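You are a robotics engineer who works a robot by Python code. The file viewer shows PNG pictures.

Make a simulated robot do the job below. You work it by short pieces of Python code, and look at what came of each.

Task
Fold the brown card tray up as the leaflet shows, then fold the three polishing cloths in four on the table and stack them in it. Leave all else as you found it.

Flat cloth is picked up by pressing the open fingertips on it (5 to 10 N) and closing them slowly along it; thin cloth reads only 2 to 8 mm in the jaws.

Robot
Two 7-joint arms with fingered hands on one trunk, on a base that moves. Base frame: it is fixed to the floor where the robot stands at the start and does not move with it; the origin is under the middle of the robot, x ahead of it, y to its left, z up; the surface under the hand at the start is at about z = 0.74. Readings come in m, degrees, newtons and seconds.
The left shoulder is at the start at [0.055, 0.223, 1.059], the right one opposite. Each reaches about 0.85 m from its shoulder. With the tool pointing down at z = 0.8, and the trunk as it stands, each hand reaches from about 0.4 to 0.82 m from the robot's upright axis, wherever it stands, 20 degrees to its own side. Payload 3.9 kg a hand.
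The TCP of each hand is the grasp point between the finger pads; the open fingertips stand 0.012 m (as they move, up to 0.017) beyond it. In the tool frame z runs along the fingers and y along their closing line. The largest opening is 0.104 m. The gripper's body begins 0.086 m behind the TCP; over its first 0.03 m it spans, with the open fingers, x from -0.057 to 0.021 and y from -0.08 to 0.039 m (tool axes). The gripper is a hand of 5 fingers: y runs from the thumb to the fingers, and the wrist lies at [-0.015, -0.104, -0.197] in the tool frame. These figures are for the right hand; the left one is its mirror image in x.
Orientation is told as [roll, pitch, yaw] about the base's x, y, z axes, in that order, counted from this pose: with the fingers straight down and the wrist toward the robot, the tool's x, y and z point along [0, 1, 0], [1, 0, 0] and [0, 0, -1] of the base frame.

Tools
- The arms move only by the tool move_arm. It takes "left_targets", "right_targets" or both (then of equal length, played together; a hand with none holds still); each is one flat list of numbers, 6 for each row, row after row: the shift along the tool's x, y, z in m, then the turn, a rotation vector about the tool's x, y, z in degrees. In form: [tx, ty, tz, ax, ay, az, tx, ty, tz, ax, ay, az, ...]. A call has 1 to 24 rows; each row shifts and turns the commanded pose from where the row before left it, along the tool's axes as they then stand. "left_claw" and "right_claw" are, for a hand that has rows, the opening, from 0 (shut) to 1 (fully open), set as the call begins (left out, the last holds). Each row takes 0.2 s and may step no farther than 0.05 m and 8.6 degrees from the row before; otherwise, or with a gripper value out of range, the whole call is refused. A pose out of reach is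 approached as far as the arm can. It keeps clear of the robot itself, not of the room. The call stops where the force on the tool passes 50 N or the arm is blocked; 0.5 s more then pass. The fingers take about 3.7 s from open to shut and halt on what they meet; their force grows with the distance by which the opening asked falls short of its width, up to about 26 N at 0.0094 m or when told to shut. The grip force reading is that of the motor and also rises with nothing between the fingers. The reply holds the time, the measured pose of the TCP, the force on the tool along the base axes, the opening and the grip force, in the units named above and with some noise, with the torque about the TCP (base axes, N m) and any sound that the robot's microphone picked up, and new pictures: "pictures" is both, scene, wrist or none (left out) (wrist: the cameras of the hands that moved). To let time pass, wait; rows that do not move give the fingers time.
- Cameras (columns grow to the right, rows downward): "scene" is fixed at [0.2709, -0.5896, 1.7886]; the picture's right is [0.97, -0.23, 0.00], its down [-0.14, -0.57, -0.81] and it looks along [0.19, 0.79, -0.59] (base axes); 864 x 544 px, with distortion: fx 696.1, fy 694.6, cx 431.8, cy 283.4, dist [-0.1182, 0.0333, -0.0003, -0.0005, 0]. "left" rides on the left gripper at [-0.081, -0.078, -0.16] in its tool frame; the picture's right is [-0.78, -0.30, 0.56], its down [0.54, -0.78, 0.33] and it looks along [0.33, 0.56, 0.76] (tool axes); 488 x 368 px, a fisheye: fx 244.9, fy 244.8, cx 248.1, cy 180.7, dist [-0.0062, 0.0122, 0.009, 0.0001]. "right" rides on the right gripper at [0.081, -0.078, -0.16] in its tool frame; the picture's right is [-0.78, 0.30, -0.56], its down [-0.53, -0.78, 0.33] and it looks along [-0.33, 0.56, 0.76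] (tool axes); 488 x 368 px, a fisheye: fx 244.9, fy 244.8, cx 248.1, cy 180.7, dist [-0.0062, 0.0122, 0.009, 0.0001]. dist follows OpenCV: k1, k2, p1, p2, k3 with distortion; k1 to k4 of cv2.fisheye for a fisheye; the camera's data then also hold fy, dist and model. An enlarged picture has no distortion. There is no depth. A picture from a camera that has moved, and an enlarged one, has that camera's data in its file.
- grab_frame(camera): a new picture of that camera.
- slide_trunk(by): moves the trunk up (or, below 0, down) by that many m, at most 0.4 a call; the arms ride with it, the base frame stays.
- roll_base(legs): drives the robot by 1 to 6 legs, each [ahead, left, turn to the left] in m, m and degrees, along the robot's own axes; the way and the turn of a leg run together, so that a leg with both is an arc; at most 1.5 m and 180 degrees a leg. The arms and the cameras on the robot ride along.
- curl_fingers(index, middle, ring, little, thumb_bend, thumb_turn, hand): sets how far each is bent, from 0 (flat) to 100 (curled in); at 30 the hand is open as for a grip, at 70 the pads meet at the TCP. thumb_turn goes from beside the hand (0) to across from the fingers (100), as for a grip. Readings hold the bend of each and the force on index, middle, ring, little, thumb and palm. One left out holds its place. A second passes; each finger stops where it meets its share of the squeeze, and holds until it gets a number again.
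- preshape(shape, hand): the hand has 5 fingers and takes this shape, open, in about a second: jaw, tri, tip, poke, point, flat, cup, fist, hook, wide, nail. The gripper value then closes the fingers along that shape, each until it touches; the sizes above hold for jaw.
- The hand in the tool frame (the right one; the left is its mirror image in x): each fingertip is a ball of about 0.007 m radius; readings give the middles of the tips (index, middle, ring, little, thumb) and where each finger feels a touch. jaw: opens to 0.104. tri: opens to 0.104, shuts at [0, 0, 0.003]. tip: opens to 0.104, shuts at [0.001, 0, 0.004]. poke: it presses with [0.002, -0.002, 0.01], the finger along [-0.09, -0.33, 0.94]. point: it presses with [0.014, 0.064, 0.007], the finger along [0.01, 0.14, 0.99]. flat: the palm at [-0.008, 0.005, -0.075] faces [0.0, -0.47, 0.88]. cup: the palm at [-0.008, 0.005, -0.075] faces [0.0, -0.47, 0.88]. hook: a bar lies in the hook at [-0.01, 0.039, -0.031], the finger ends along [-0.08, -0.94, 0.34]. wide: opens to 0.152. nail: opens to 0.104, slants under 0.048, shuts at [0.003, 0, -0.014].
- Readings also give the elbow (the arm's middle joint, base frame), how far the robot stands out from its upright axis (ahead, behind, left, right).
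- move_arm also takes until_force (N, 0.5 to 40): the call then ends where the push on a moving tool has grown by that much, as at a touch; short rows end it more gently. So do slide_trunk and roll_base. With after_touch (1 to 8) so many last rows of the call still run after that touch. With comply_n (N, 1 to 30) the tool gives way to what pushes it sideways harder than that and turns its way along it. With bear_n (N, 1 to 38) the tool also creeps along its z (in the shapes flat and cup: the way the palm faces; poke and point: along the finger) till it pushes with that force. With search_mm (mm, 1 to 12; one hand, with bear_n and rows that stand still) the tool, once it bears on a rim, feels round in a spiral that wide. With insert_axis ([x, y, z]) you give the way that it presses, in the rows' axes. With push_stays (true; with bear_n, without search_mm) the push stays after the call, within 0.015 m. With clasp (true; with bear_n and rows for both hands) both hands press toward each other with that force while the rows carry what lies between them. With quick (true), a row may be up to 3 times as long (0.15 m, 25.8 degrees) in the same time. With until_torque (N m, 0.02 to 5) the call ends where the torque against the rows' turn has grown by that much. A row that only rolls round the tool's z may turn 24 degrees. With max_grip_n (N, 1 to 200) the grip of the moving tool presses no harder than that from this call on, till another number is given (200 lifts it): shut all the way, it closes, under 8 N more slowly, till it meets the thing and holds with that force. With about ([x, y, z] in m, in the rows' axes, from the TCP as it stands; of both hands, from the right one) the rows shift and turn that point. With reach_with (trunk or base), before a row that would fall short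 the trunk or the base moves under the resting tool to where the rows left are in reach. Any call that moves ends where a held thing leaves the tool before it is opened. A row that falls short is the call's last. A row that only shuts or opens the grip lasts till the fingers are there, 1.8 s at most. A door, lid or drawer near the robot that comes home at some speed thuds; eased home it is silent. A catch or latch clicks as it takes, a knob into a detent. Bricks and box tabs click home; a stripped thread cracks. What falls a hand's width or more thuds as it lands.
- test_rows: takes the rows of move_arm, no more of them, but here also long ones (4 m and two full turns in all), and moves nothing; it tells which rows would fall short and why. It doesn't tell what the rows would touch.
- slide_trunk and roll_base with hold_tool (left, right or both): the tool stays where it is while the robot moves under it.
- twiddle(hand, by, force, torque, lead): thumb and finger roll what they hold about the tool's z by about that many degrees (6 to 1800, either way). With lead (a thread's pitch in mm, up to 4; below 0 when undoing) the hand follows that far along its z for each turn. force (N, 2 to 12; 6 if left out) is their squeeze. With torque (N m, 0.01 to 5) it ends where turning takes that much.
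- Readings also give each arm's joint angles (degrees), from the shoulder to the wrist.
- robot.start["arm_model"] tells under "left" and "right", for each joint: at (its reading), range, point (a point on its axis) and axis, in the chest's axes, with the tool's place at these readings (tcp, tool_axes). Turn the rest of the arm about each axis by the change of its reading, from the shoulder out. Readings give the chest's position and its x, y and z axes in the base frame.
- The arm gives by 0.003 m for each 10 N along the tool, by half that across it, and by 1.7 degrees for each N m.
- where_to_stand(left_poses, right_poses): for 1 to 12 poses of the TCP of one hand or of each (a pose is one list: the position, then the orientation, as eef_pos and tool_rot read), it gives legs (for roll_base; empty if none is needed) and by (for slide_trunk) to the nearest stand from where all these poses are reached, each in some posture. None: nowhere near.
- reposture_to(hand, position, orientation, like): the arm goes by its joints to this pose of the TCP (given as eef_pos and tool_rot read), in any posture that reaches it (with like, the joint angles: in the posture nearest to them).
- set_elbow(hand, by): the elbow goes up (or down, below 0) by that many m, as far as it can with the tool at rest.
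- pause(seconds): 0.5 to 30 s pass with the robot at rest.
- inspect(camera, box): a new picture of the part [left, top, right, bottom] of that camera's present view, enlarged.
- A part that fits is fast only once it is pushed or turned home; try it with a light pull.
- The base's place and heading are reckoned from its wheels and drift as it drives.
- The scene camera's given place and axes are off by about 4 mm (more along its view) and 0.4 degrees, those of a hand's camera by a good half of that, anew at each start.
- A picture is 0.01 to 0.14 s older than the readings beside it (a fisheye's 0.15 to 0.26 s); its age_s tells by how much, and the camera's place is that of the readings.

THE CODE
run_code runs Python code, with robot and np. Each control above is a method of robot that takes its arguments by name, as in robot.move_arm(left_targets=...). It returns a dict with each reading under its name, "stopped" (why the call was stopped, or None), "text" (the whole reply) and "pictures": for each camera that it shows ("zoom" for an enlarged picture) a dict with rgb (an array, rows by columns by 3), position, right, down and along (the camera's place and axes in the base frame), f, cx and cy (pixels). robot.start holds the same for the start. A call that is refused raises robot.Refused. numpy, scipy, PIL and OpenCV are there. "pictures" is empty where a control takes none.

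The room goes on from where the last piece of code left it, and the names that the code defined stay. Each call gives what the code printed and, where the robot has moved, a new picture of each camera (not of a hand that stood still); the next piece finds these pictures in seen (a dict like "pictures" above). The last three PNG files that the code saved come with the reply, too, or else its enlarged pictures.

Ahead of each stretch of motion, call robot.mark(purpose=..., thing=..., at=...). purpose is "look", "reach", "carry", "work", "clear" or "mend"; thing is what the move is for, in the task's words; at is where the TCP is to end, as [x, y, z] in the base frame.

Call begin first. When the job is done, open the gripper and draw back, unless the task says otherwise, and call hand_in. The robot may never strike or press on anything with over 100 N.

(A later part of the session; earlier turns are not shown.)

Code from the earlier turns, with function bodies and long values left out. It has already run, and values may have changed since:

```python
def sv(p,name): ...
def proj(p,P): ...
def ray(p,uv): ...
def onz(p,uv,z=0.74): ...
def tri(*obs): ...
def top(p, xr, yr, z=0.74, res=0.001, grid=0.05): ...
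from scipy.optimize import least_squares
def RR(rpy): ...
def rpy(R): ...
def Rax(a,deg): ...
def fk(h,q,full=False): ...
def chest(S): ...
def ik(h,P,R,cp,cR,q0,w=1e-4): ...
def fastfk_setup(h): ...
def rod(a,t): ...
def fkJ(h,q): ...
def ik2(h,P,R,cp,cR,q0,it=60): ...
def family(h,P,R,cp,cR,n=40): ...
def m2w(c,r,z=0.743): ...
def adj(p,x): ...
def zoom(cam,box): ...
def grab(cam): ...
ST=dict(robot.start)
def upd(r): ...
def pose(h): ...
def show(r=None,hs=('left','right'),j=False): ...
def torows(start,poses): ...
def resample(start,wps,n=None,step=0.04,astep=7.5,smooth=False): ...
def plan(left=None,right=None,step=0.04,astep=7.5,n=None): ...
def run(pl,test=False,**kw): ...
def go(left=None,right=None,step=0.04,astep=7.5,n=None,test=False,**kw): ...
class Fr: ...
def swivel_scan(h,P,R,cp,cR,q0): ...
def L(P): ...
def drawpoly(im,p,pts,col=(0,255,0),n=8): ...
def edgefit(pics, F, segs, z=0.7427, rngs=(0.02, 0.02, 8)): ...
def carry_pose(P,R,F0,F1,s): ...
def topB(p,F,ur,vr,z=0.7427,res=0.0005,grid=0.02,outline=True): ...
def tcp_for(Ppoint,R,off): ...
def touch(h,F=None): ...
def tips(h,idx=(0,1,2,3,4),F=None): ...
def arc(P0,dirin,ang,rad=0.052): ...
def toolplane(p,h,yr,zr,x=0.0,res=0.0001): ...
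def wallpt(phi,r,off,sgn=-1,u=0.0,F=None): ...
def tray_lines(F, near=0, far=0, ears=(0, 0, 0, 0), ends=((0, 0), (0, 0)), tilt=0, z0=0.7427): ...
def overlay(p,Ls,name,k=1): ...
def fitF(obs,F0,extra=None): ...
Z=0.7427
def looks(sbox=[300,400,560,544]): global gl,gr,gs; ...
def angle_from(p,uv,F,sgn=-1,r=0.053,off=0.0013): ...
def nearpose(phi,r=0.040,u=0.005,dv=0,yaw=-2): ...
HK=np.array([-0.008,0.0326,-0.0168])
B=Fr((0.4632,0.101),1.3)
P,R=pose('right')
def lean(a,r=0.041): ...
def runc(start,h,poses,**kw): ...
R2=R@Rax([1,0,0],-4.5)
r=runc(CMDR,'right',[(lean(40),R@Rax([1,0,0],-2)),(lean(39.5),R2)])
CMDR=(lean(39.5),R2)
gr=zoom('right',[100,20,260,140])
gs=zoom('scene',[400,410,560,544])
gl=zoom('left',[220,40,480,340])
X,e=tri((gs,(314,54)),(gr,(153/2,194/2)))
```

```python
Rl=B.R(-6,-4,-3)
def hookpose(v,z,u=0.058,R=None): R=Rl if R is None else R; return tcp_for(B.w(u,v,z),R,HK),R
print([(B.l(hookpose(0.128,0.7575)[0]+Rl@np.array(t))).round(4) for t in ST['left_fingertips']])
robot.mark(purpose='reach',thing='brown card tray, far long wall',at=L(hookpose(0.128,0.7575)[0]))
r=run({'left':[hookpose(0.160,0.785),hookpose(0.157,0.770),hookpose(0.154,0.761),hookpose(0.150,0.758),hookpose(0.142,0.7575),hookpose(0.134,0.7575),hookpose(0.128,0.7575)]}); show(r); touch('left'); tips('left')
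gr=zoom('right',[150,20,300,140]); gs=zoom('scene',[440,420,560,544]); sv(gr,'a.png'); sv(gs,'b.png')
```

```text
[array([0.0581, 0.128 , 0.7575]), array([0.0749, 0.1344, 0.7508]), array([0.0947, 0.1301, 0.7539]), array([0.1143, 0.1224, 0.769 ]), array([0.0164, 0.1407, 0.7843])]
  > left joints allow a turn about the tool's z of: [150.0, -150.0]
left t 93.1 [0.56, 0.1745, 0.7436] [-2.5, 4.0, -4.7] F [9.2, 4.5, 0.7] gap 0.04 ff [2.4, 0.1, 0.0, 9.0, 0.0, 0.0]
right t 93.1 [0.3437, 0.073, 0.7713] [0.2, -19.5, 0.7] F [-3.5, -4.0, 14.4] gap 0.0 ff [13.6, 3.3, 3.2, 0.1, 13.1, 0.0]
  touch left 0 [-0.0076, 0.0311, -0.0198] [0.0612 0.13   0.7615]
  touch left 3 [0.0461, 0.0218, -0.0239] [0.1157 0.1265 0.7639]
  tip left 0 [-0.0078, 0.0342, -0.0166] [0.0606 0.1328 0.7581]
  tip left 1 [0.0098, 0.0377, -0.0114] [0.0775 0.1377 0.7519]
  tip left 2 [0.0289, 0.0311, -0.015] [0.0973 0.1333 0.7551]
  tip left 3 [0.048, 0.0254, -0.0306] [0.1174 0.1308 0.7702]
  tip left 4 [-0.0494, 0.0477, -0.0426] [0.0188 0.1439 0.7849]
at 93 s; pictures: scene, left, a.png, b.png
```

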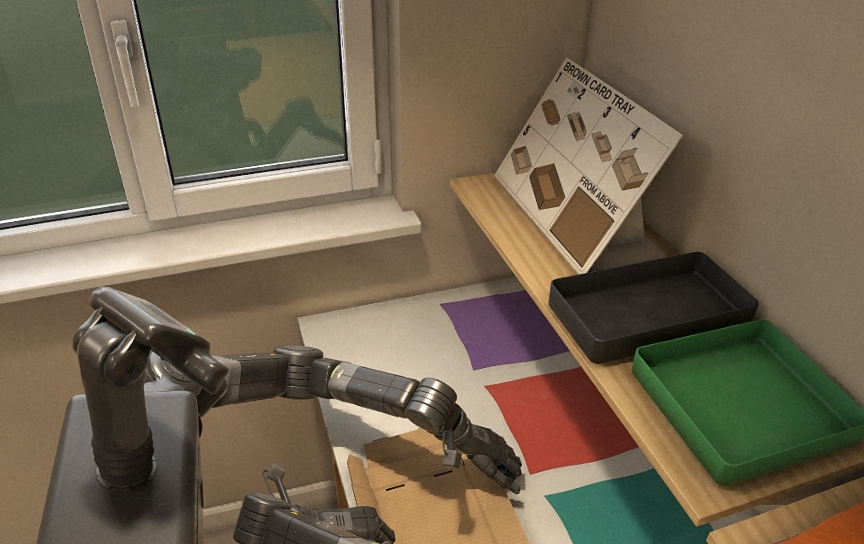

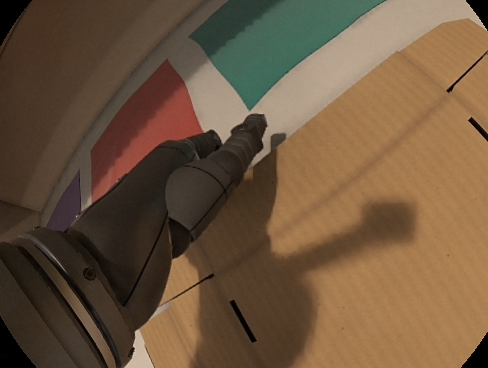

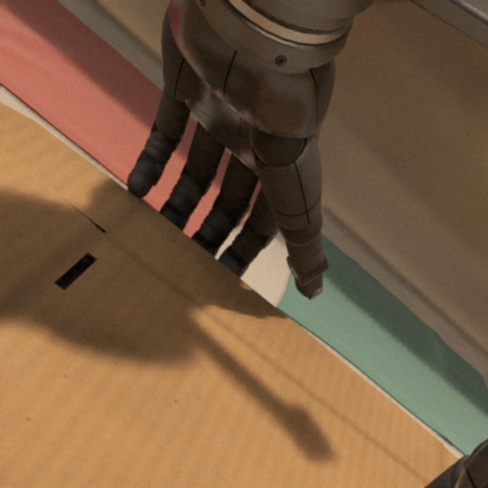

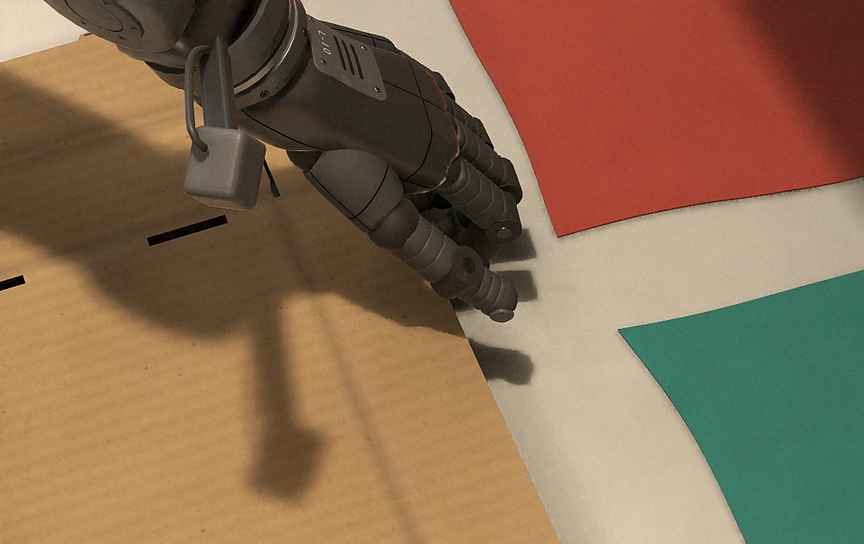

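```python
r=upd(robot.curl_fingers(hand='left',little=28)); show(r); touch('left'); tips('left')
gr=zoom('right',[150,20,300,140]); gs=zoom('scene',[400,410,560,544]); gl=zoom('left',[200,40,480,360])
overlay(gr,tray_lines(B,near=72),'b.png',1); overlay(gs,tray_lines(B,near=72),'c.png',1); overlay(gl,tray_lines(B,near=72),'a.png',2)
```

```text
left t 94.5 [0.5566, 0.1716, 0.7427] [-2.8, 4.1, -4.7] F [0.4, 0.0, -0.4] gap 0.0362 ff [0.0, 0.0, 0.0, 0.4, 0.0, 0.0]
right t 94.5 [0.3434, 0.0732, 0.7713] [0.2, -19.5, 0.6] F [-2.5, -2.8, 13.2] gap 0.0 ff [14.1, 3.3, 2.8, 0.0, 13.1, 0.0]
  touch left 3 [0.0437, 0.0273, -0.029] [0.1102 0.1287 0.7675]
  tip left 0 [-0.0083, 0.0324, -0.0169] [0.0575 0.1276 0.7576]
  tip left 1 [0.0098, 0.0377, -0.0114] [0.0747 0.1342 0.7509]
  tip left 2 [0.0289, 0.0311, -0.015] [0.0946 0.1299 0.754 ]
  tip left 3 [0.0452, 0.0264, -0.0205] [0.1115 0.1273 0.759 ]
  tip left 4 [-0.0494, 0.0477, -0.0426] [0.0162 0.1406 0.7841]
at 94 s; pictures: scene, left, b.png, c.png, a.png
```

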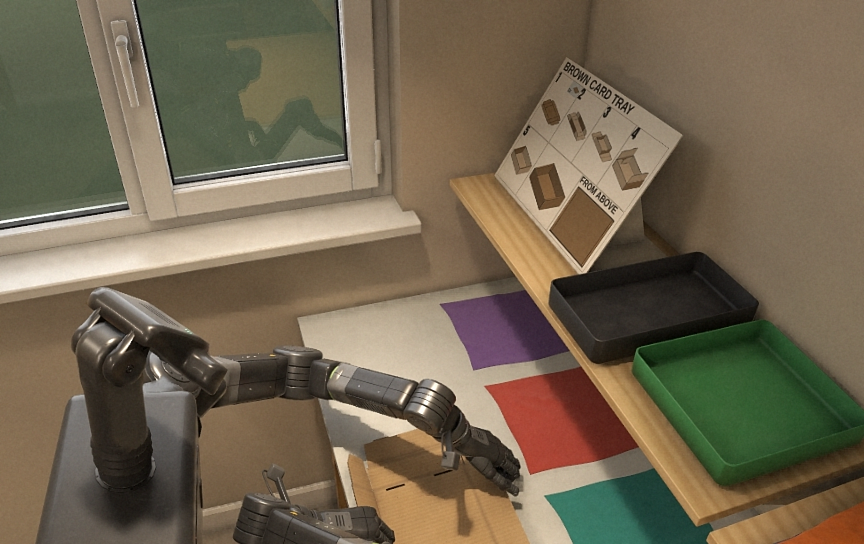

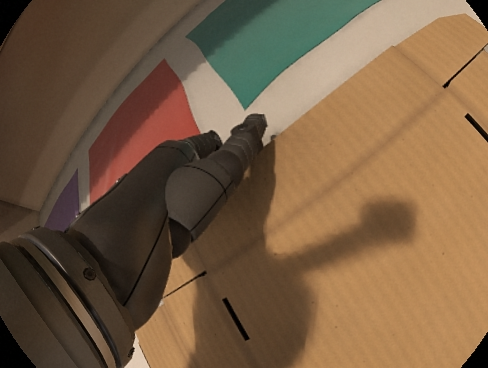

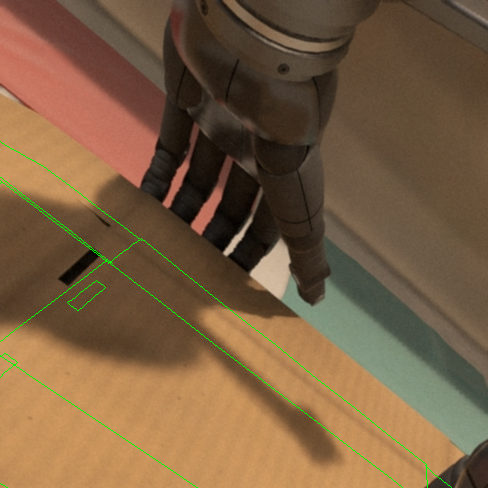

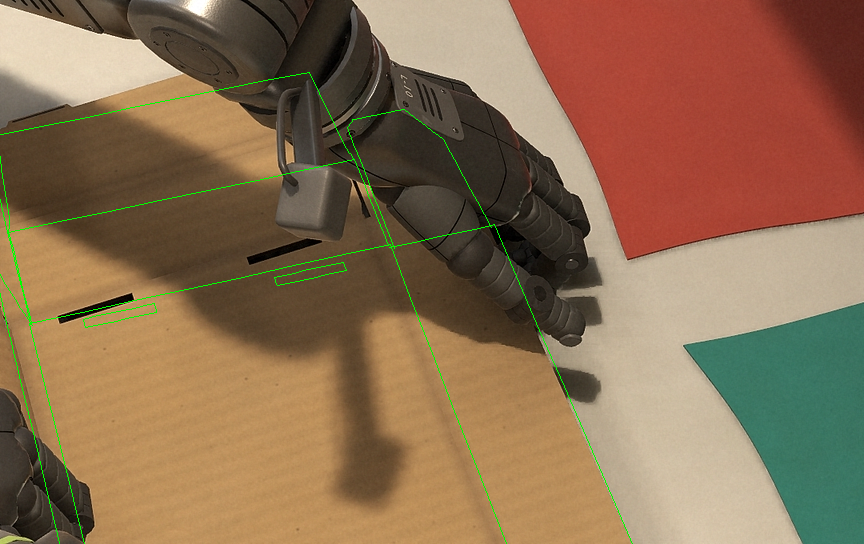

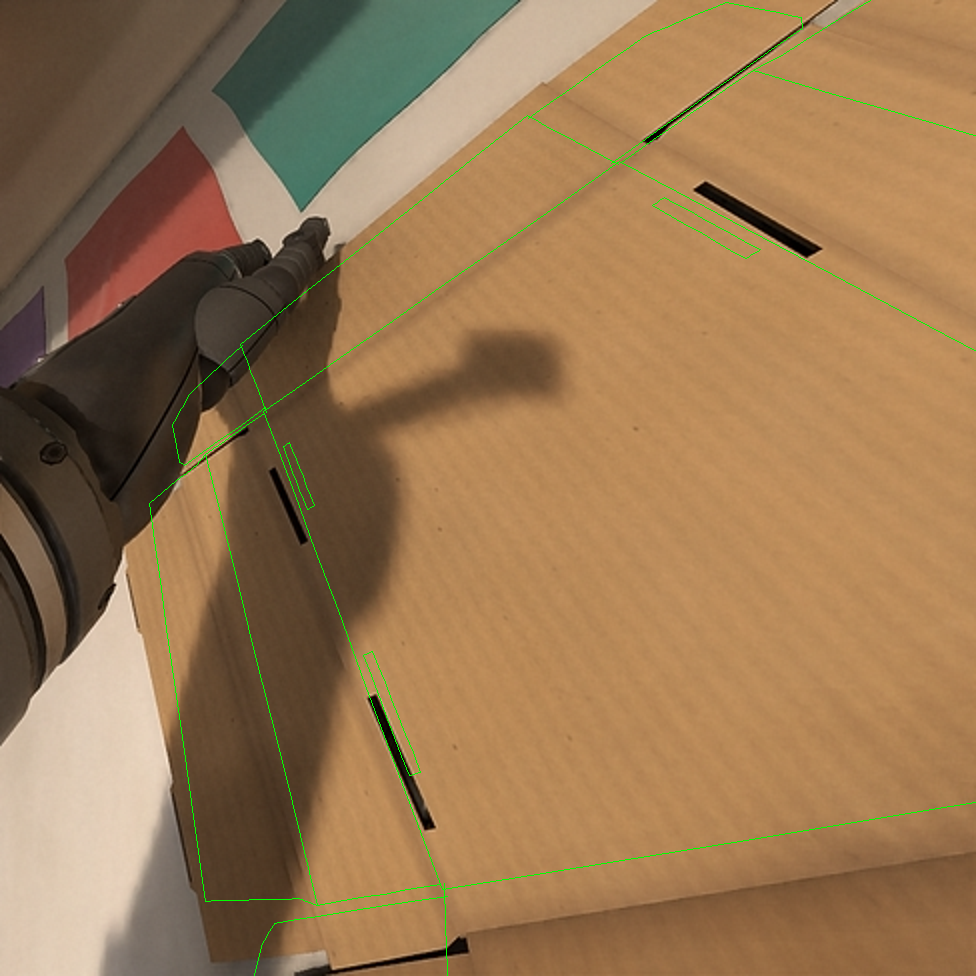

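```python
P,R=pose('left')
robot.mark(purpose='reach',thing='brown card tray, far long wall',at=L(P-B.v*0.011))
r=run({'left':[(P-B.v*s,R) for s in (0.004,0.008,0.011)]}); show(r); touch('left'); tips('left')
gr=zoom('right',[150,20,300,140]); gs=zoom('scene',[400,410,560,544]); gl=zoom('left',[200,40,480,360])
sv(gr,'a.png'); sv(gs,'b.png'); sv(gl,'c.png')
```

```text
> left joints allow a turn about the tool's z of: [190.0, -140.0]
left t 95.6 [0.546, 0.1717, 0.7432] [-2.8, 4.1, -4.6] F [2.8, -0.1, 0.0] gap 0.0357 ff [2.1, 0.0, 0.1, 0.9, 0.0, 0.0]
right t 95.6 [0.3437, 0.0731, 0.7713] [0.3, -19.5, 0.6] F [-2.5, -2.8, 13.5] gap 0.0 ff [14.7, 3.6, 2.8, 0.0, 13.2, 0.0]
  touch left 0 [-0.0096, 0.044, -0.0281] [0.0559 0.1292 0.7685]
  touch left 3 [0.0449, 0.038, -0.0307] [0.1108 0.1289 0.7689]
  tip left 0 [-0.0087, 0.0338, -0.0174] [0.0574 0.1184 0.7585]
  tip left 1 [0.0098, 0.0377, -0.0114] [0.0751 0.1236 0.7514]
  tip left 2 [0.0289, 0.0311, -0.015] [0.095  0.1192 0.7545]
  tip left 3 [0.0451, 0.0402, -0.0173] [0.1102 0.1301 0.7554]
  tip left 4 [-0.0494, 0.0477, -0.0426] [0.0166 0.13   0.7846]
at 96 s; pictures: scene, left, a.png, b.png, c.png
```

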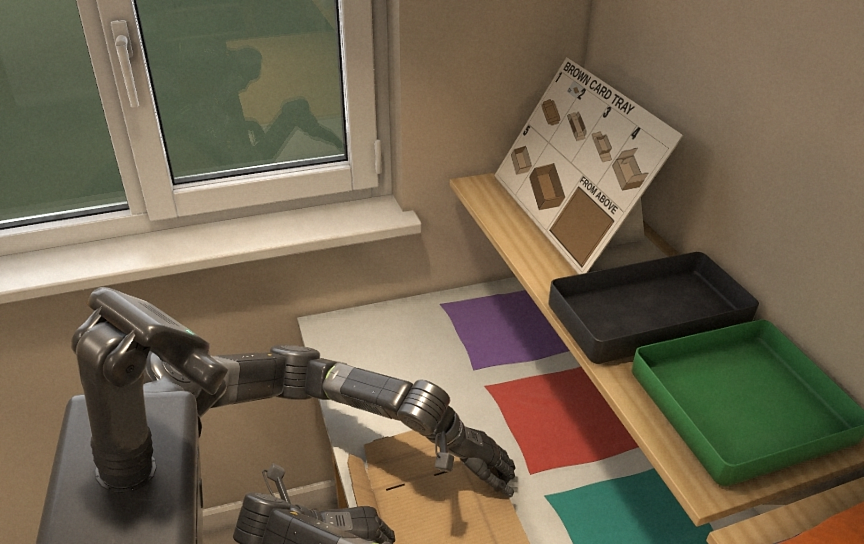

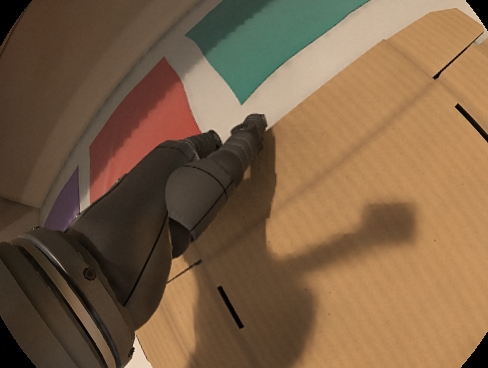

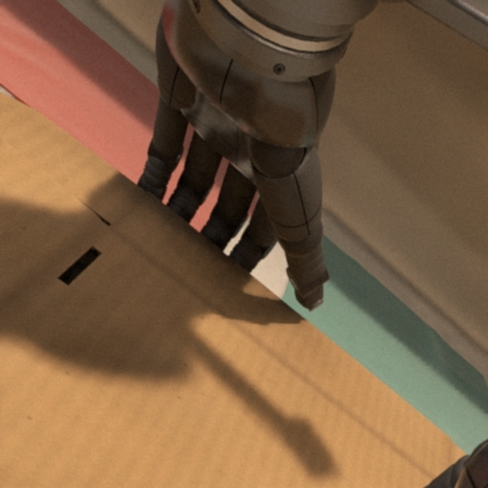

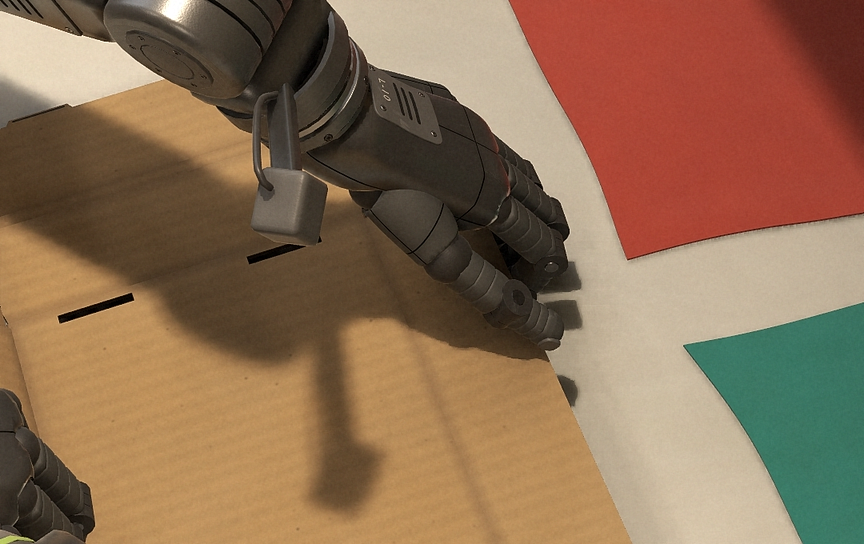

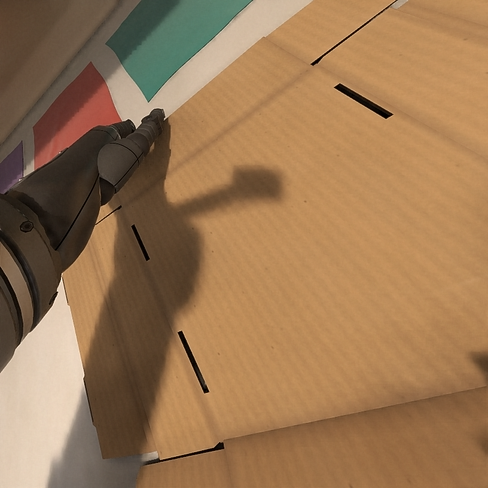

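```python
Rw=B.R(0,14.4)
robot.mark(purpose='clear',thing='brown card tray, near long wall',at=L(lean(64)+[0,0,0.06]))
r=runc(CMDR,'right',[(lean(46)-B.v*0.002,B.R(0,17.5)),(lean(55)-B.v*0.003,B.R(0,15.5)),(lean(64)-B.v*0.004+[0,0,0.001],Rw)]); show(r)
r=run({'right':[pose('right')]*3},right_claw=0.3); show(r)
P,R=pose('right')
Rh=B.R(84,0,3); HP=np.array([-0.011,0.085,-0.008])
Ph=tcp_for(B.w(-0.022,-0.018,0.7427),Rh,HP)
pl=plan(right=[(P+[-0.002,0,0.04],R),(P+[0.02,-0.02,0.06],B.R(25,8)),(Ph+[0,0,0.085],Rh)],step=0.03,astep=7); run(pl,test=True)
```

```text
> right joints allow a turn about the tool's z of: [40.0, -140.0]
left t 96.8 [0.5458, 0.1721, 0.743] [-2.8, 4.2, -4.5] F [1.5, 0.2, -0.4] gap 0.0357 ff [1.6, 0.0, 0.1, 0.1, 0.0, 0.1]
right t 96.8 [0.3538, 0.0737, 0.7786] [0.2, -14.7, 1.0] F [-1.6, -0.6, 2.7] gap 0.0 ff [7.0, 0.7, 1.3, 0.5, 9.9, 0.0]
  > right joints allow a turn about the tool's z of: [40.0, -140.0]
left t 98.5 [0.5456, 0.1719, 0.7427] [-2.8, 4.1, -4.6] F [-0.4, -0.4, -0.5] gap 0.036 ff [0.2, 0.0, 0.0, 0.0, 0.1, 0.0]
right t 98.5 [0.3544, 0.0737, 0.7775] [0.2, -14.6, 1.0] F [-0.2, 0.4, 0.1] gap 0.0321 ff [0.0, 0.0, 0.0, 0.1, 0.0, 0.1]
14 rows; test: every row is in reach
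right fingertips at the last pose, as now bent (base frame): [[0.422, 0.017, 0.817], [0.44, 0.017, 0.816], [0.456, 0.015, 0.819], [0.472, 0.016, 0.831], [0.425, -0.029, 0.818]]
at 99 s; pictures: scene, right
```

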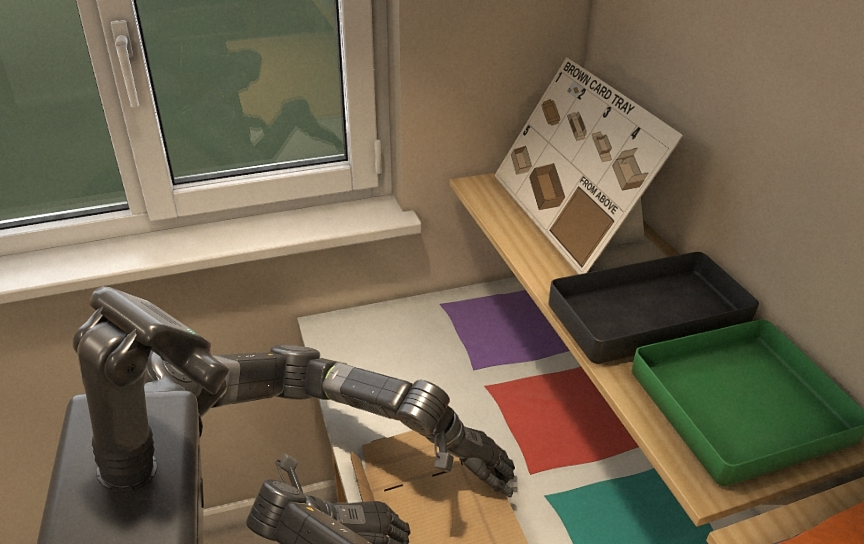

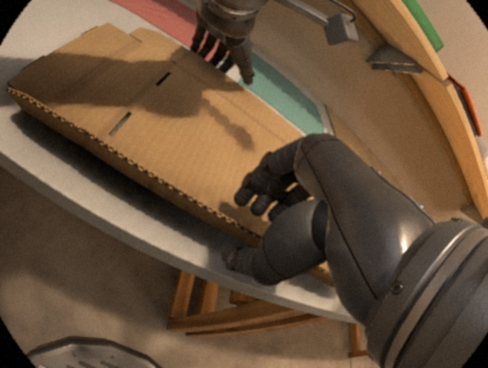

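```python
pl=plan(right=[(P-B.v*0.009+[0,0,0.035],R),(P+[0.01,-0.015,0.06],B.R(22,8)),(Ph+[0,0,0.085],Rh)],step=0.03,astep=7)
robot.mark(purpose='reach',thing='brown card tray',at=L(Ph))
r=run(pl); show(r,j=True)
r=upd(robot.curl_fingers(hand='right',index=12,middle=6,ring=11,little=5,thumb_bend=40,thumb_turn=0)); show(r); tips('right')
gl=zoom('left',[200,40,480,360]); gs=zoom('scene',[340,410,560,544]); gr=grab('right')
Ls=tray_lines(B,near=72)
overlay(gr,Ls,'b.png',2); overlay(gs,Ls,'c.png',1); overlay(gl,Ls,'a.png',2)
```

```text
> right joints allow a turn about the tool's z of: [170.0, -160.0]
left t 102.5 [0.5456, 0.1714, 0.7426] [-2.7, 4.1, -4.6] F [-0.2, -0.2, -0.4] gap 0.0362 ff [0.3, 0.0, 0.0, 0.1, 0.1, 0.0] q [53.5, 38.5, -49.5, 104.5, 37.0, -79.3, 44.8] el [0.25, 0.415, 0.88]
right t 102.5 [0.4273, -0.0043, 0.8204] [3.2, 0.2, 85.2] F [0.0, 0.0, 0.1] gap 0.0321 ff [0.1, 0.0, 0.0, 0.0, 0.0, 0.0] q [103.6, 33.6, -103.7, 107.3, 104.6, -43.3, -18.2] el [0.337, -0.388, 1.08]
left t 103.7 [0.5456, 0.1714, 0.7427] [-2.7, 4.1, -4.6] F [-0.3, -0.1, -0.6] gap 0.0362 ff [0.1, 0.0, 0.0, 0.1, 0.0, 0.0]
right t 103.7 [0.4274, -0.0045, 0.8204] [3.2, 0.2, 85.1] F [0.1, 0.0, 0.2] gap 0.0793 ff [0.0, 0.1, 0.0, 0.0, 0.0, 0.0]
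  tip right 0 [0.0068, 0.0462, 0.0042] [-0.058  -0.0402  0.8164]
  tip right 1 [-0.0101, 0.0463, 0.007] [-0.0597 -0.0236  0.8127]
  tip right 2 [-0.0273, 0.0464, 0.0016] [-0.0615 -0.0062  0.8171]
  tip right 3 [-0.0437, 0.0431, -0.0155] [-0.0666  0.0107  0.8333]
  tip right 4 [0.014, -0.0479, 0.0017] [-0.1508 -0.0573  0.8197]
at 104 s; pictures: scene, right, b.png, c.png, a.png
```

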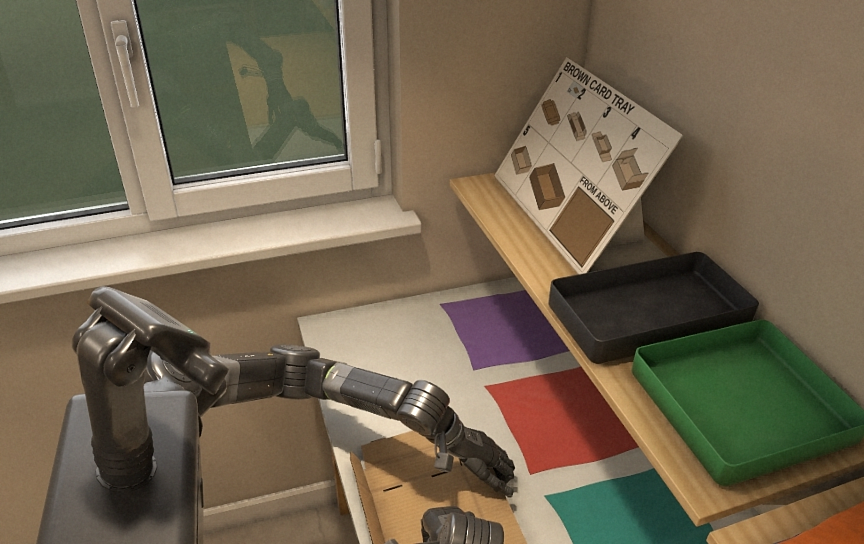

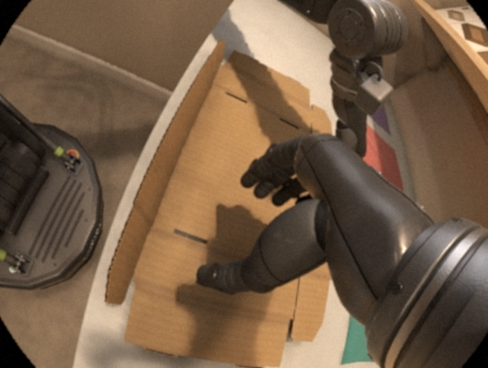

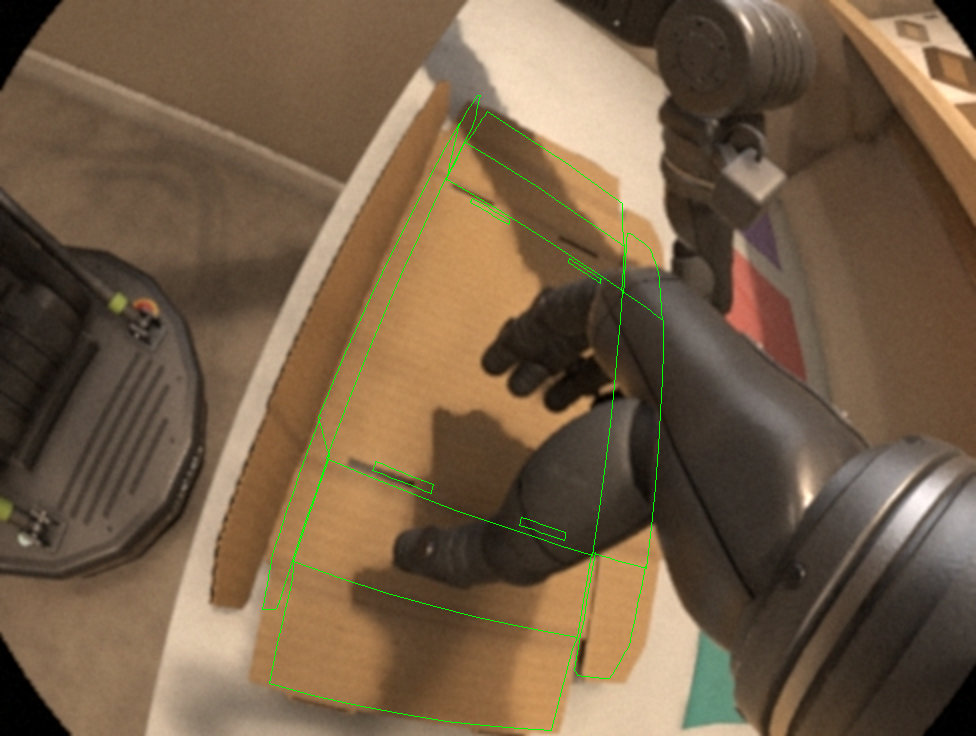

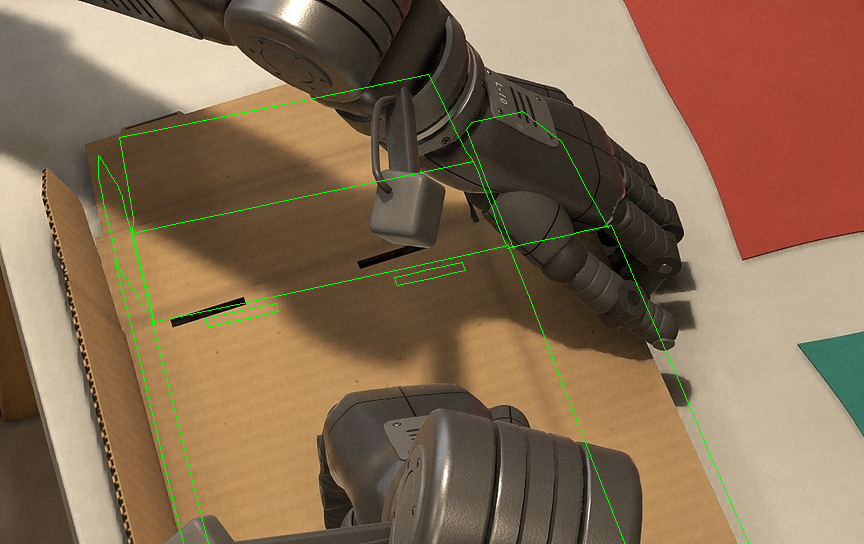

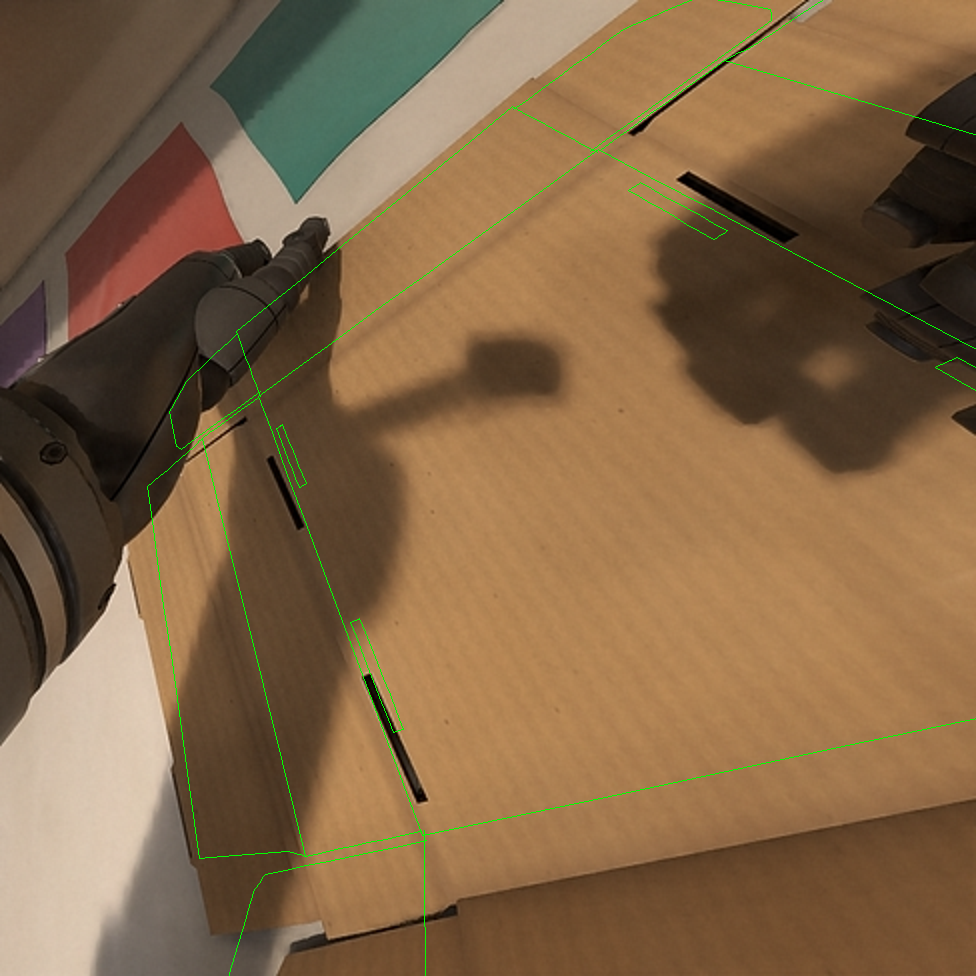

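```python
def fit6(obs,F0):
    def W(x,q):
        G=Fr(x[:2],x[2]); t=np.radians(x[3]); return G.w(q[0],-0.0875+(q[1]+0.0875)*np.cos(t),Z+(q[1]+0.0875)*np.sin(t))
    def f(x): return np.concatenate([(lambda o,d:np.cross(W(x,q)-o,d))(*ray(p,uv)) for p,uv,q in obs])
    s=least_squares(f,[F0.c[0],F0.c[1],F0.a,4],x_scale=[0.01,0.01,3,3]); print('fit',s.x,np.round(np.linalg.norm(s.fun.reshape(-1,3),axis=1)*1000,1)); return Fr(s.x[:2],s.x[2])
h=lambda a,b:(a/2,b/2)
B=fit6([(gs,(172,323),(0.1055,-0.063)),(gs,(244,301),(0.1055,-0.029)),(gs,(360,264),(0.1055,0.029)),(gl,h(367,676),(0.1055,-0.029)),(gl,h(422,800),(0.1055,-0.063)),(gl,h(271,457),(0.1055,0.063)),(gl,h(301,527),(0.1055,0.029)),(gl,h(684,177),(-0.1055,0.063)),(gl,h(790,238),(-0.1055,0.029)),(gl,h(533,78),(-0.110,0.1395)),(gr,h(350,462),(-0.1055,-0.063))],B)
tips('left'); print(ST['right_bend'])
overlay(gr,tray_lines(B,near=62),'b.png',2)
```

```text
fit [0.4492 0.1009 2.1808 6.7921] [1.8 1.7 2.1 1.  0.3 0.9 0.6 0.4 0.6 1.  2.9]
  tip left 0 [-0.0081, 0.0309, -0.0173] [0.0558 0.13   0.7581]
  tip left 1 [0.0098, 0.0377, -0.0114] [0.0725 0.1383 0.7509]
  tip left 2 [0.0289, 0.0311, -0.015] [0.0924 0.1343 0.7541]
  tip left 3 [0.0462, 0.0591, -0.0198] [0.1064 0.1644 0.756 ]
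  tip left 4 [-0.0494, 0.0477, -0.0426] [0.0138 0.1439 0.7841]
[40.0, 39.0, 40.0, 46.0, 41.0, 92.0]
at 104 s; pictures: b.png
```

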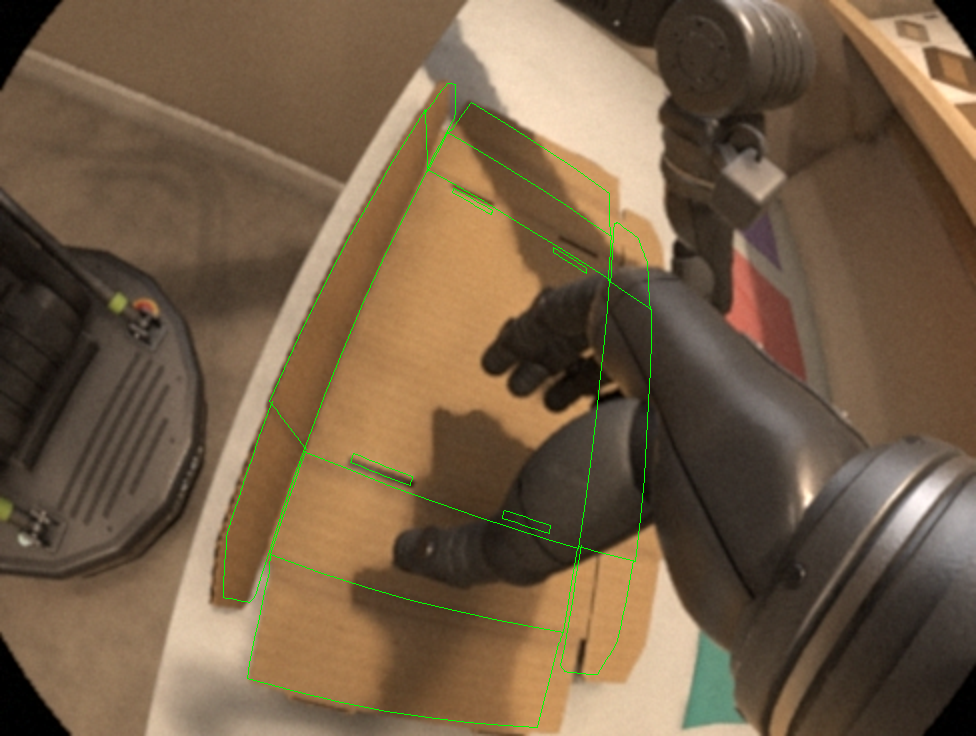

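```python
Rh=B.R(83,0,3); Ph=tcp_for(B.w(-0.024,-0.014,0.7427),Rh,HP)
robot.mark(purpose='reach',thing='brown card tray',at=L(Ph))
r=go(right=[(Ph+[0,0,0.068],Rh)],n=5); show(r); tips('right'); print(ST['right_bend'])
```

```text
> right joints allow a turn about the tool's z of: [190.0, -170.0]
left t 105.3 [0.5456, 0.1714, 0.7427] [-2.7, 4.1, -4.6] F [-0.3, -0.2, -0.7] gap 0.0362 ff [0.2, 0.1, 0.0, 0.1, 0.1, 0.1]
right t 105.3 [0.4171, -0.0071, 0.8037] [2.6, -0.2, 85.6] F [0.0, 0.1, 0.5] gap 0.112 ff [0.0, 0.0, 0.0, 0.0, 0.0, 0.0]
  tip right 0 [0.0091, 0.0768, -0.007] [-0.0294 -0.0361  0.8114]
  tip right 1 [-0.0103, 0.0793, -0.0002] [-0.0291 -0.0169  0.8037]
  tip right 2 [-0.0307, 0.0772, -0.0079] [-0.0336  0.0035  0.8105]
  tip right 3 [-0.049, 0.0671, -0.0267] [-0.0459  0.0213  0.8284]
  tip right 4 [0.0238, -0.0492, 0.001] [-0.1528 -0.0655  0.8036]
[18.0, 18.0, 17.0, 16.0, 33.0, 87.0]
at 105 s; pictures: scene, right
```

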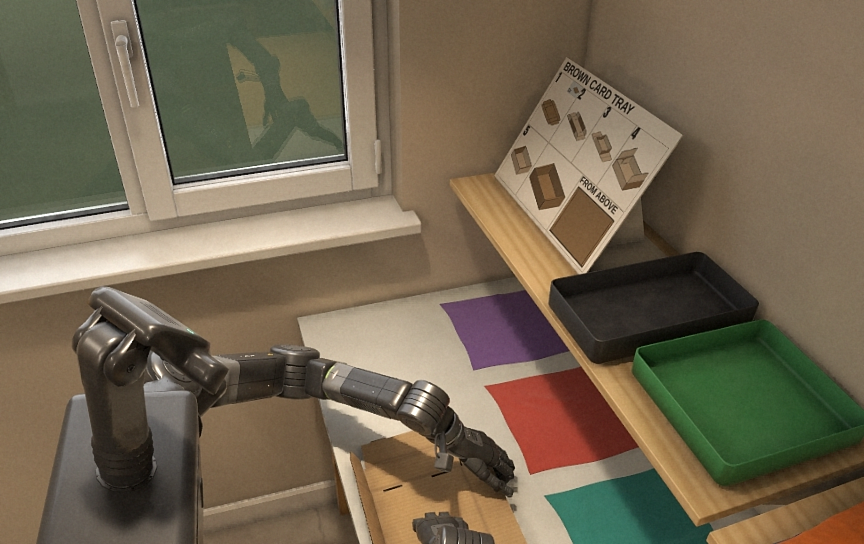

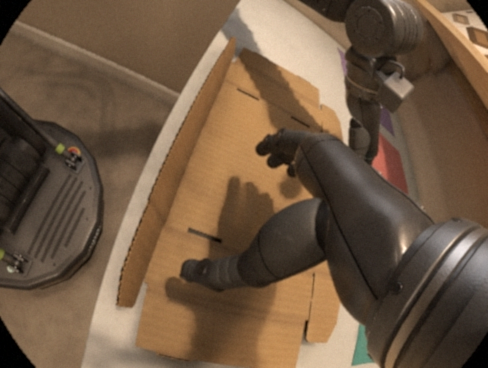

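```python
r=upd(robot.curl_fingers(hand='right',index=12,middle=6,ring=11,little=5,thumb_bend=40,thumb_turn=0)); print(ST['right_bend']); 
r=upd(robot.pause(seconds=1.0)); print(ST['right_bend']); show(r,['right']); tips('right')
```

```text
[14.0, 6.0, 13.0, 8.0, 21.0, 84.0]
[14.0, 6.0, 11.0, 3.0, 31.0, 76.0]
right t 107.6 [0.4171, -0.0072, 0.8039] [2.6, -0.2, 85.6] F [0.0, 0.0, 0.6] gap 0.1294 ff [0.0, 0.0, 0.0, 0.0, 0.0, 0.2]
  tip right 0 [0.0093, 0.0796, -0.0081] [-0.0267 -0.0359  0.8127]
  tip right 1 [-0.0114, 0.0976, -0.0117] [-0.0112 -0.0132  0.8154]
  tip right 2 [-0.03, 0.0861, -0.0126] [-0.0248  0.004   0.8154]
  tip right 3 [-0.0517, 0.0735, -0.0329] [-0.04    0.025   0.8347]
  tip right 4 [0.0382, -0.0625, -0.0044] [-0.1645 -0.0811  0.8098]
at 108 s; pictures: scene, right
```

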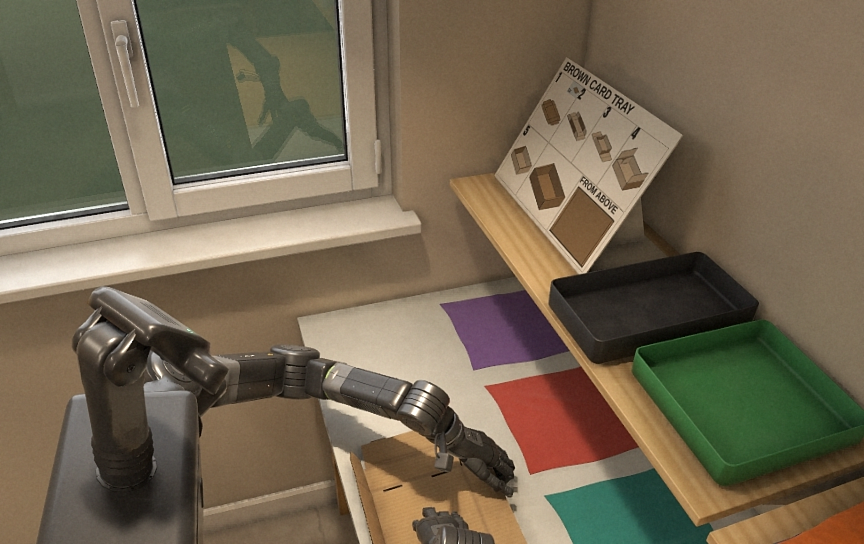

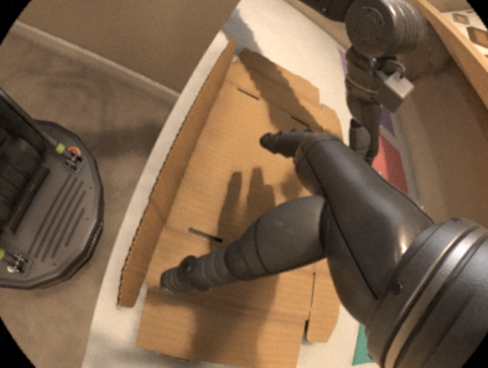

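```python
r=run({'right':[pose('right')]*5},max_grip_n=200); print(ST['right_bend']); show(r,['right']); tips('right')
```

```text
[12.0, 6.0, 11.0, 5.0, 32.0, 58.0]
  > right joints allow a turn about the tool's z of: [190.0, -170.0]
right t 109.2 [0.4171, -0.0072, 0.8039] [2.6, -0.2, 85.6] F [-0.1, 0.1, 0.5] gap 0.1313 ff [0.1, 0.1, 0.0, 0.1, 0.0, 0.0]
  tip right 0 [0.0092, 0.083, -0.0112] [-0.0234 -0.0353  0.8158]
  tip right 1 [-0.0114, 0.0976, -0.0117] [-0.0112 -0.0132  0.8154]
  tip right 2 [-0.03, 0.0861, -0.0126] [-0.0248  0.004   0.8154]
  tip right 3 [-0.0511, 0.0728, -0.0338] [-0.0406  0.0244  0.8356]
  tip right 4 [0.0698, -0.0501, -0.0188] [-0.1487 -0.1104  0.8257]
at 109 s; pictures: scene
```

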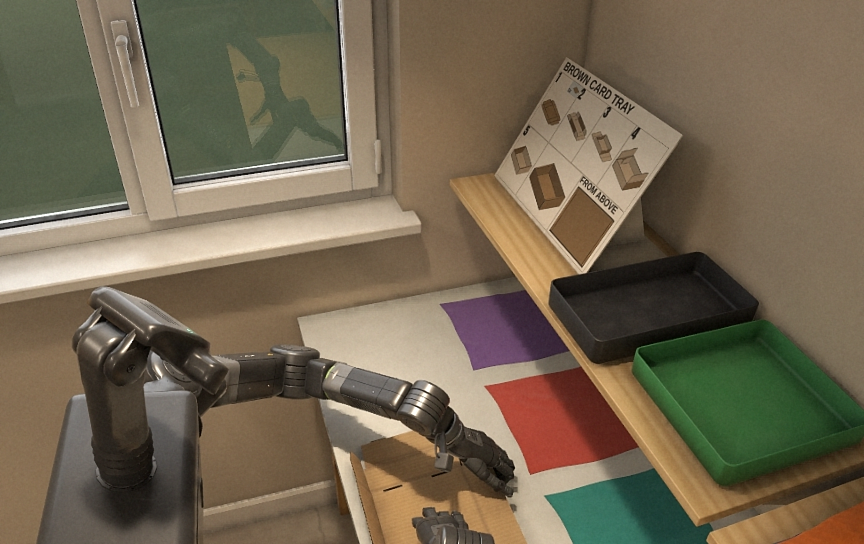

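```python
r=upd(robot.curl_fingers(hand='right',thumb_bend=40,thumb_turn=0)); print(ST['right_bend']); tips('right')
if ST['right_bend'][5]<25:
    r=go(right=[(Ph+[0,0,0.016],Rh)],step=0.015); show(r); tips('right')
```

```text
[12.0, 6.0, 11.0, 4.0, 32.0, 45.0]
  tip right 0 [0.0092, 0.083, -0.0112] [-0.0234 -0.0353  0.8158]
  tip right 1 [-0.0114, 0.0976, -0.0117] [-0.0112 -0.0132  0.8154]
  tip right 2 [-0.03, 0.0861, -0.0126] [-0.0248  0.004   0.8154]
  tip right 3 [-0.051, 0.0735, -0.0336] [-0.0399  0.0243  0.8354]
  tip right 4 [0.0837, -0.0442, -0.0306] [-0.1414 -0.123   0.8381]
at 111 s; pictures: scene
```

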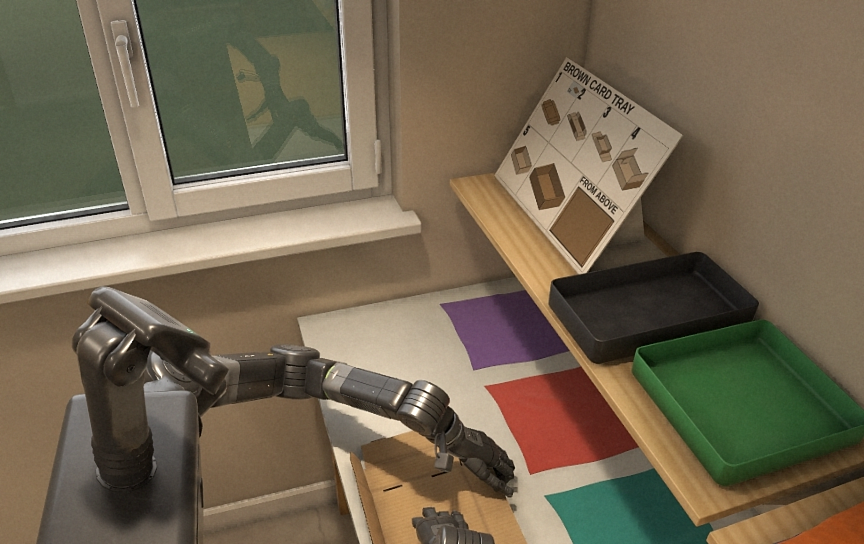

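```python
r=go(right=[(Ph+[0,0,0.016],Rh)],n=13); show(r); tips('right'); print(ST['right_bend'])
```

```text
> right joints allow a turn about the tool's z of: [10.0, -160.0]
left t 113.7 [0.5456, 0.1714, 0.7427] [-2.7, 4.1, -4.6] F [-0.5, -0.3, -0.4] gap 0.0362 ff [0.2, 0.0, 0.0, 0.0, 0.0, 0.0]
right t 113.7 [0.4175, -0.0071, 0.7516] [3.3, -0.1, 85.2] F [0.0, 0.0, 0.2] gap 0.139 ff [0.0, 0.0, 0.0, 0.0, 0.0, 0.1]
  tip right 0 [0.0092, 0.083, -0.0112] [-0.0233 -0.0342  0.7635]
  tip right 1 [-0.0114, 0.0976, -0.0117] [-0.0113 -0.012   0.7628]
  tip right 2 [-0.03, 0.0861, -0.0126] [-0.025   0.0051  0.7626]
  tip right 3 [-0.052, 0.0726, -0.0334] [-0.0412  0.0265  0.7821]
  tip right 4 [0.1047, -0.0164, -0.0785] [-0.111  -0.1371  0.836 ]
[12.0, 6.0, 11.0, 4.0, 35.0, 10.0]
at 114 s; pictures: scene, right
```

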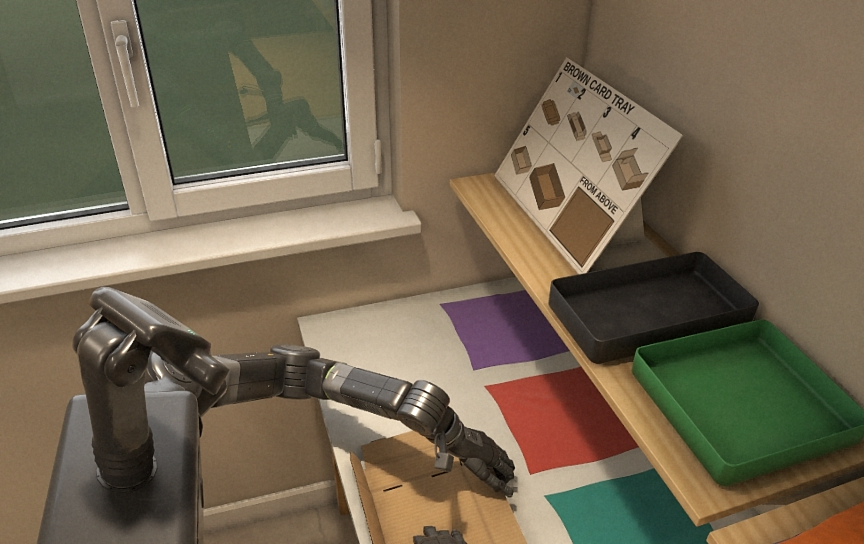

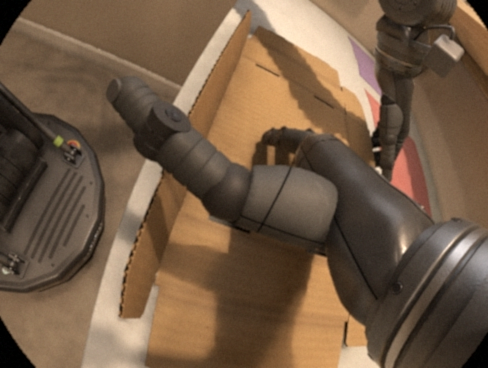

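```python
P,R=pose('right'); Pl,Rl=pose('left')
robot.mark(purpose='work',thing='brown card tray, far long wall',at=L(P-[0,0,0.017]))
r=run({'right':[(P-[0,0,d],R) for d in (0.004,0.008,0.011,0.014,0.016)],'left':[(Pl-B.v*d,Rl) for d in (0,0.001,0.002,0.003,0.004)]}); show(r); touch('left')
P,R=pose('right')
r=run({'right':[(P,R)]*5},bear_n=19,push_stays=True,insert_axis=L(R.T@np.array([0,0,-1.]))); show(r); touch('left'); touch('right'); tips('left',(0,1,2))
gl=zoom('left',[200,40,480,360]); gs=zoom('scene',[340,410,560,544]); gr=grab('right')
Ls=tray_lines(B,near=67,far=32)
overlay(gr,Ls,'b.png',2); overlay(gs,Ls,'c.png',1); overlay(gl,Ls,'a.png',2)
```

```text
> left joints allow a turn about the tool's z of: [190.0, -140.0]
  > right joints allow a turn about the tool's z of: [0.0, -160.0]
left t 115.2 [0.5418, 0.1718, 0.7406] [-2.7, 4.5, -4.4] F [2.1, 1.1, -4.1] gap 0.0362 ff [4.0, 0.0, 0.1, 0.1, 0.1, 0.0]
right t 115.2 [0.4175, -0.006, 0.7399] [2.7, -1.7, 85.3] F [-1.7, -0.9, 8.8] gap 0.139 ff [0.0, 0.7, 8.1, 0.0, 0.0, 0.0]
  touch left 0 [-0.0097, 0.0402, -0.024] [0.054  0.136  0.7618]
  > right joints allow a turn about the tool's z of: [0.0, -160.0]
left t 116.8 [0.5412, 0.1717, 0.7397] [-2.6, 4.7, -4.4] F [1.7, 1.8, -6.3] gap 0.0363 ff [6.3, 0.1, 0.0, 0.1, 0.0, 0.0]
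right t 116.8 [0.4182, -0.0055, 0.7337] [2.3, -2.9, 85.4] F [-4.3, -4.9, 15.2] gap 0.1394 ff [2.5, 2.4, 10.6, 0.1, 0.0, 0.0]
  touch left 0 [-0.0083, 0.0377, -0.023] [0.0555 0.133  0.7599]
  touch right 0 [0.0093, 0.0842, -0.007] [-0.0209 -0.0341  0.7453]
  touch right 1 [-0.0118, 0.0984, -0.0063] [-0.0092 -0.0115  0.7445]
  touch right 2 [-0.0303, 0.0863, -0.0094] [-0.0236  0.0055  0.7462]
  tip left 0 [-0.0083, 0.0339, -0.0163] [0.0557 0.1287 0.7535]
  tip left 1 [0.0098, 0.0377, -0.0114] [0.0731 0.134  0.7475]
  tip left 2 [0.0289, 0.0311, -0.015] [0.0929 0.1299 0.7508]
at 117 s; pictures: scene, right, left, b.png, c.png, a.png
```

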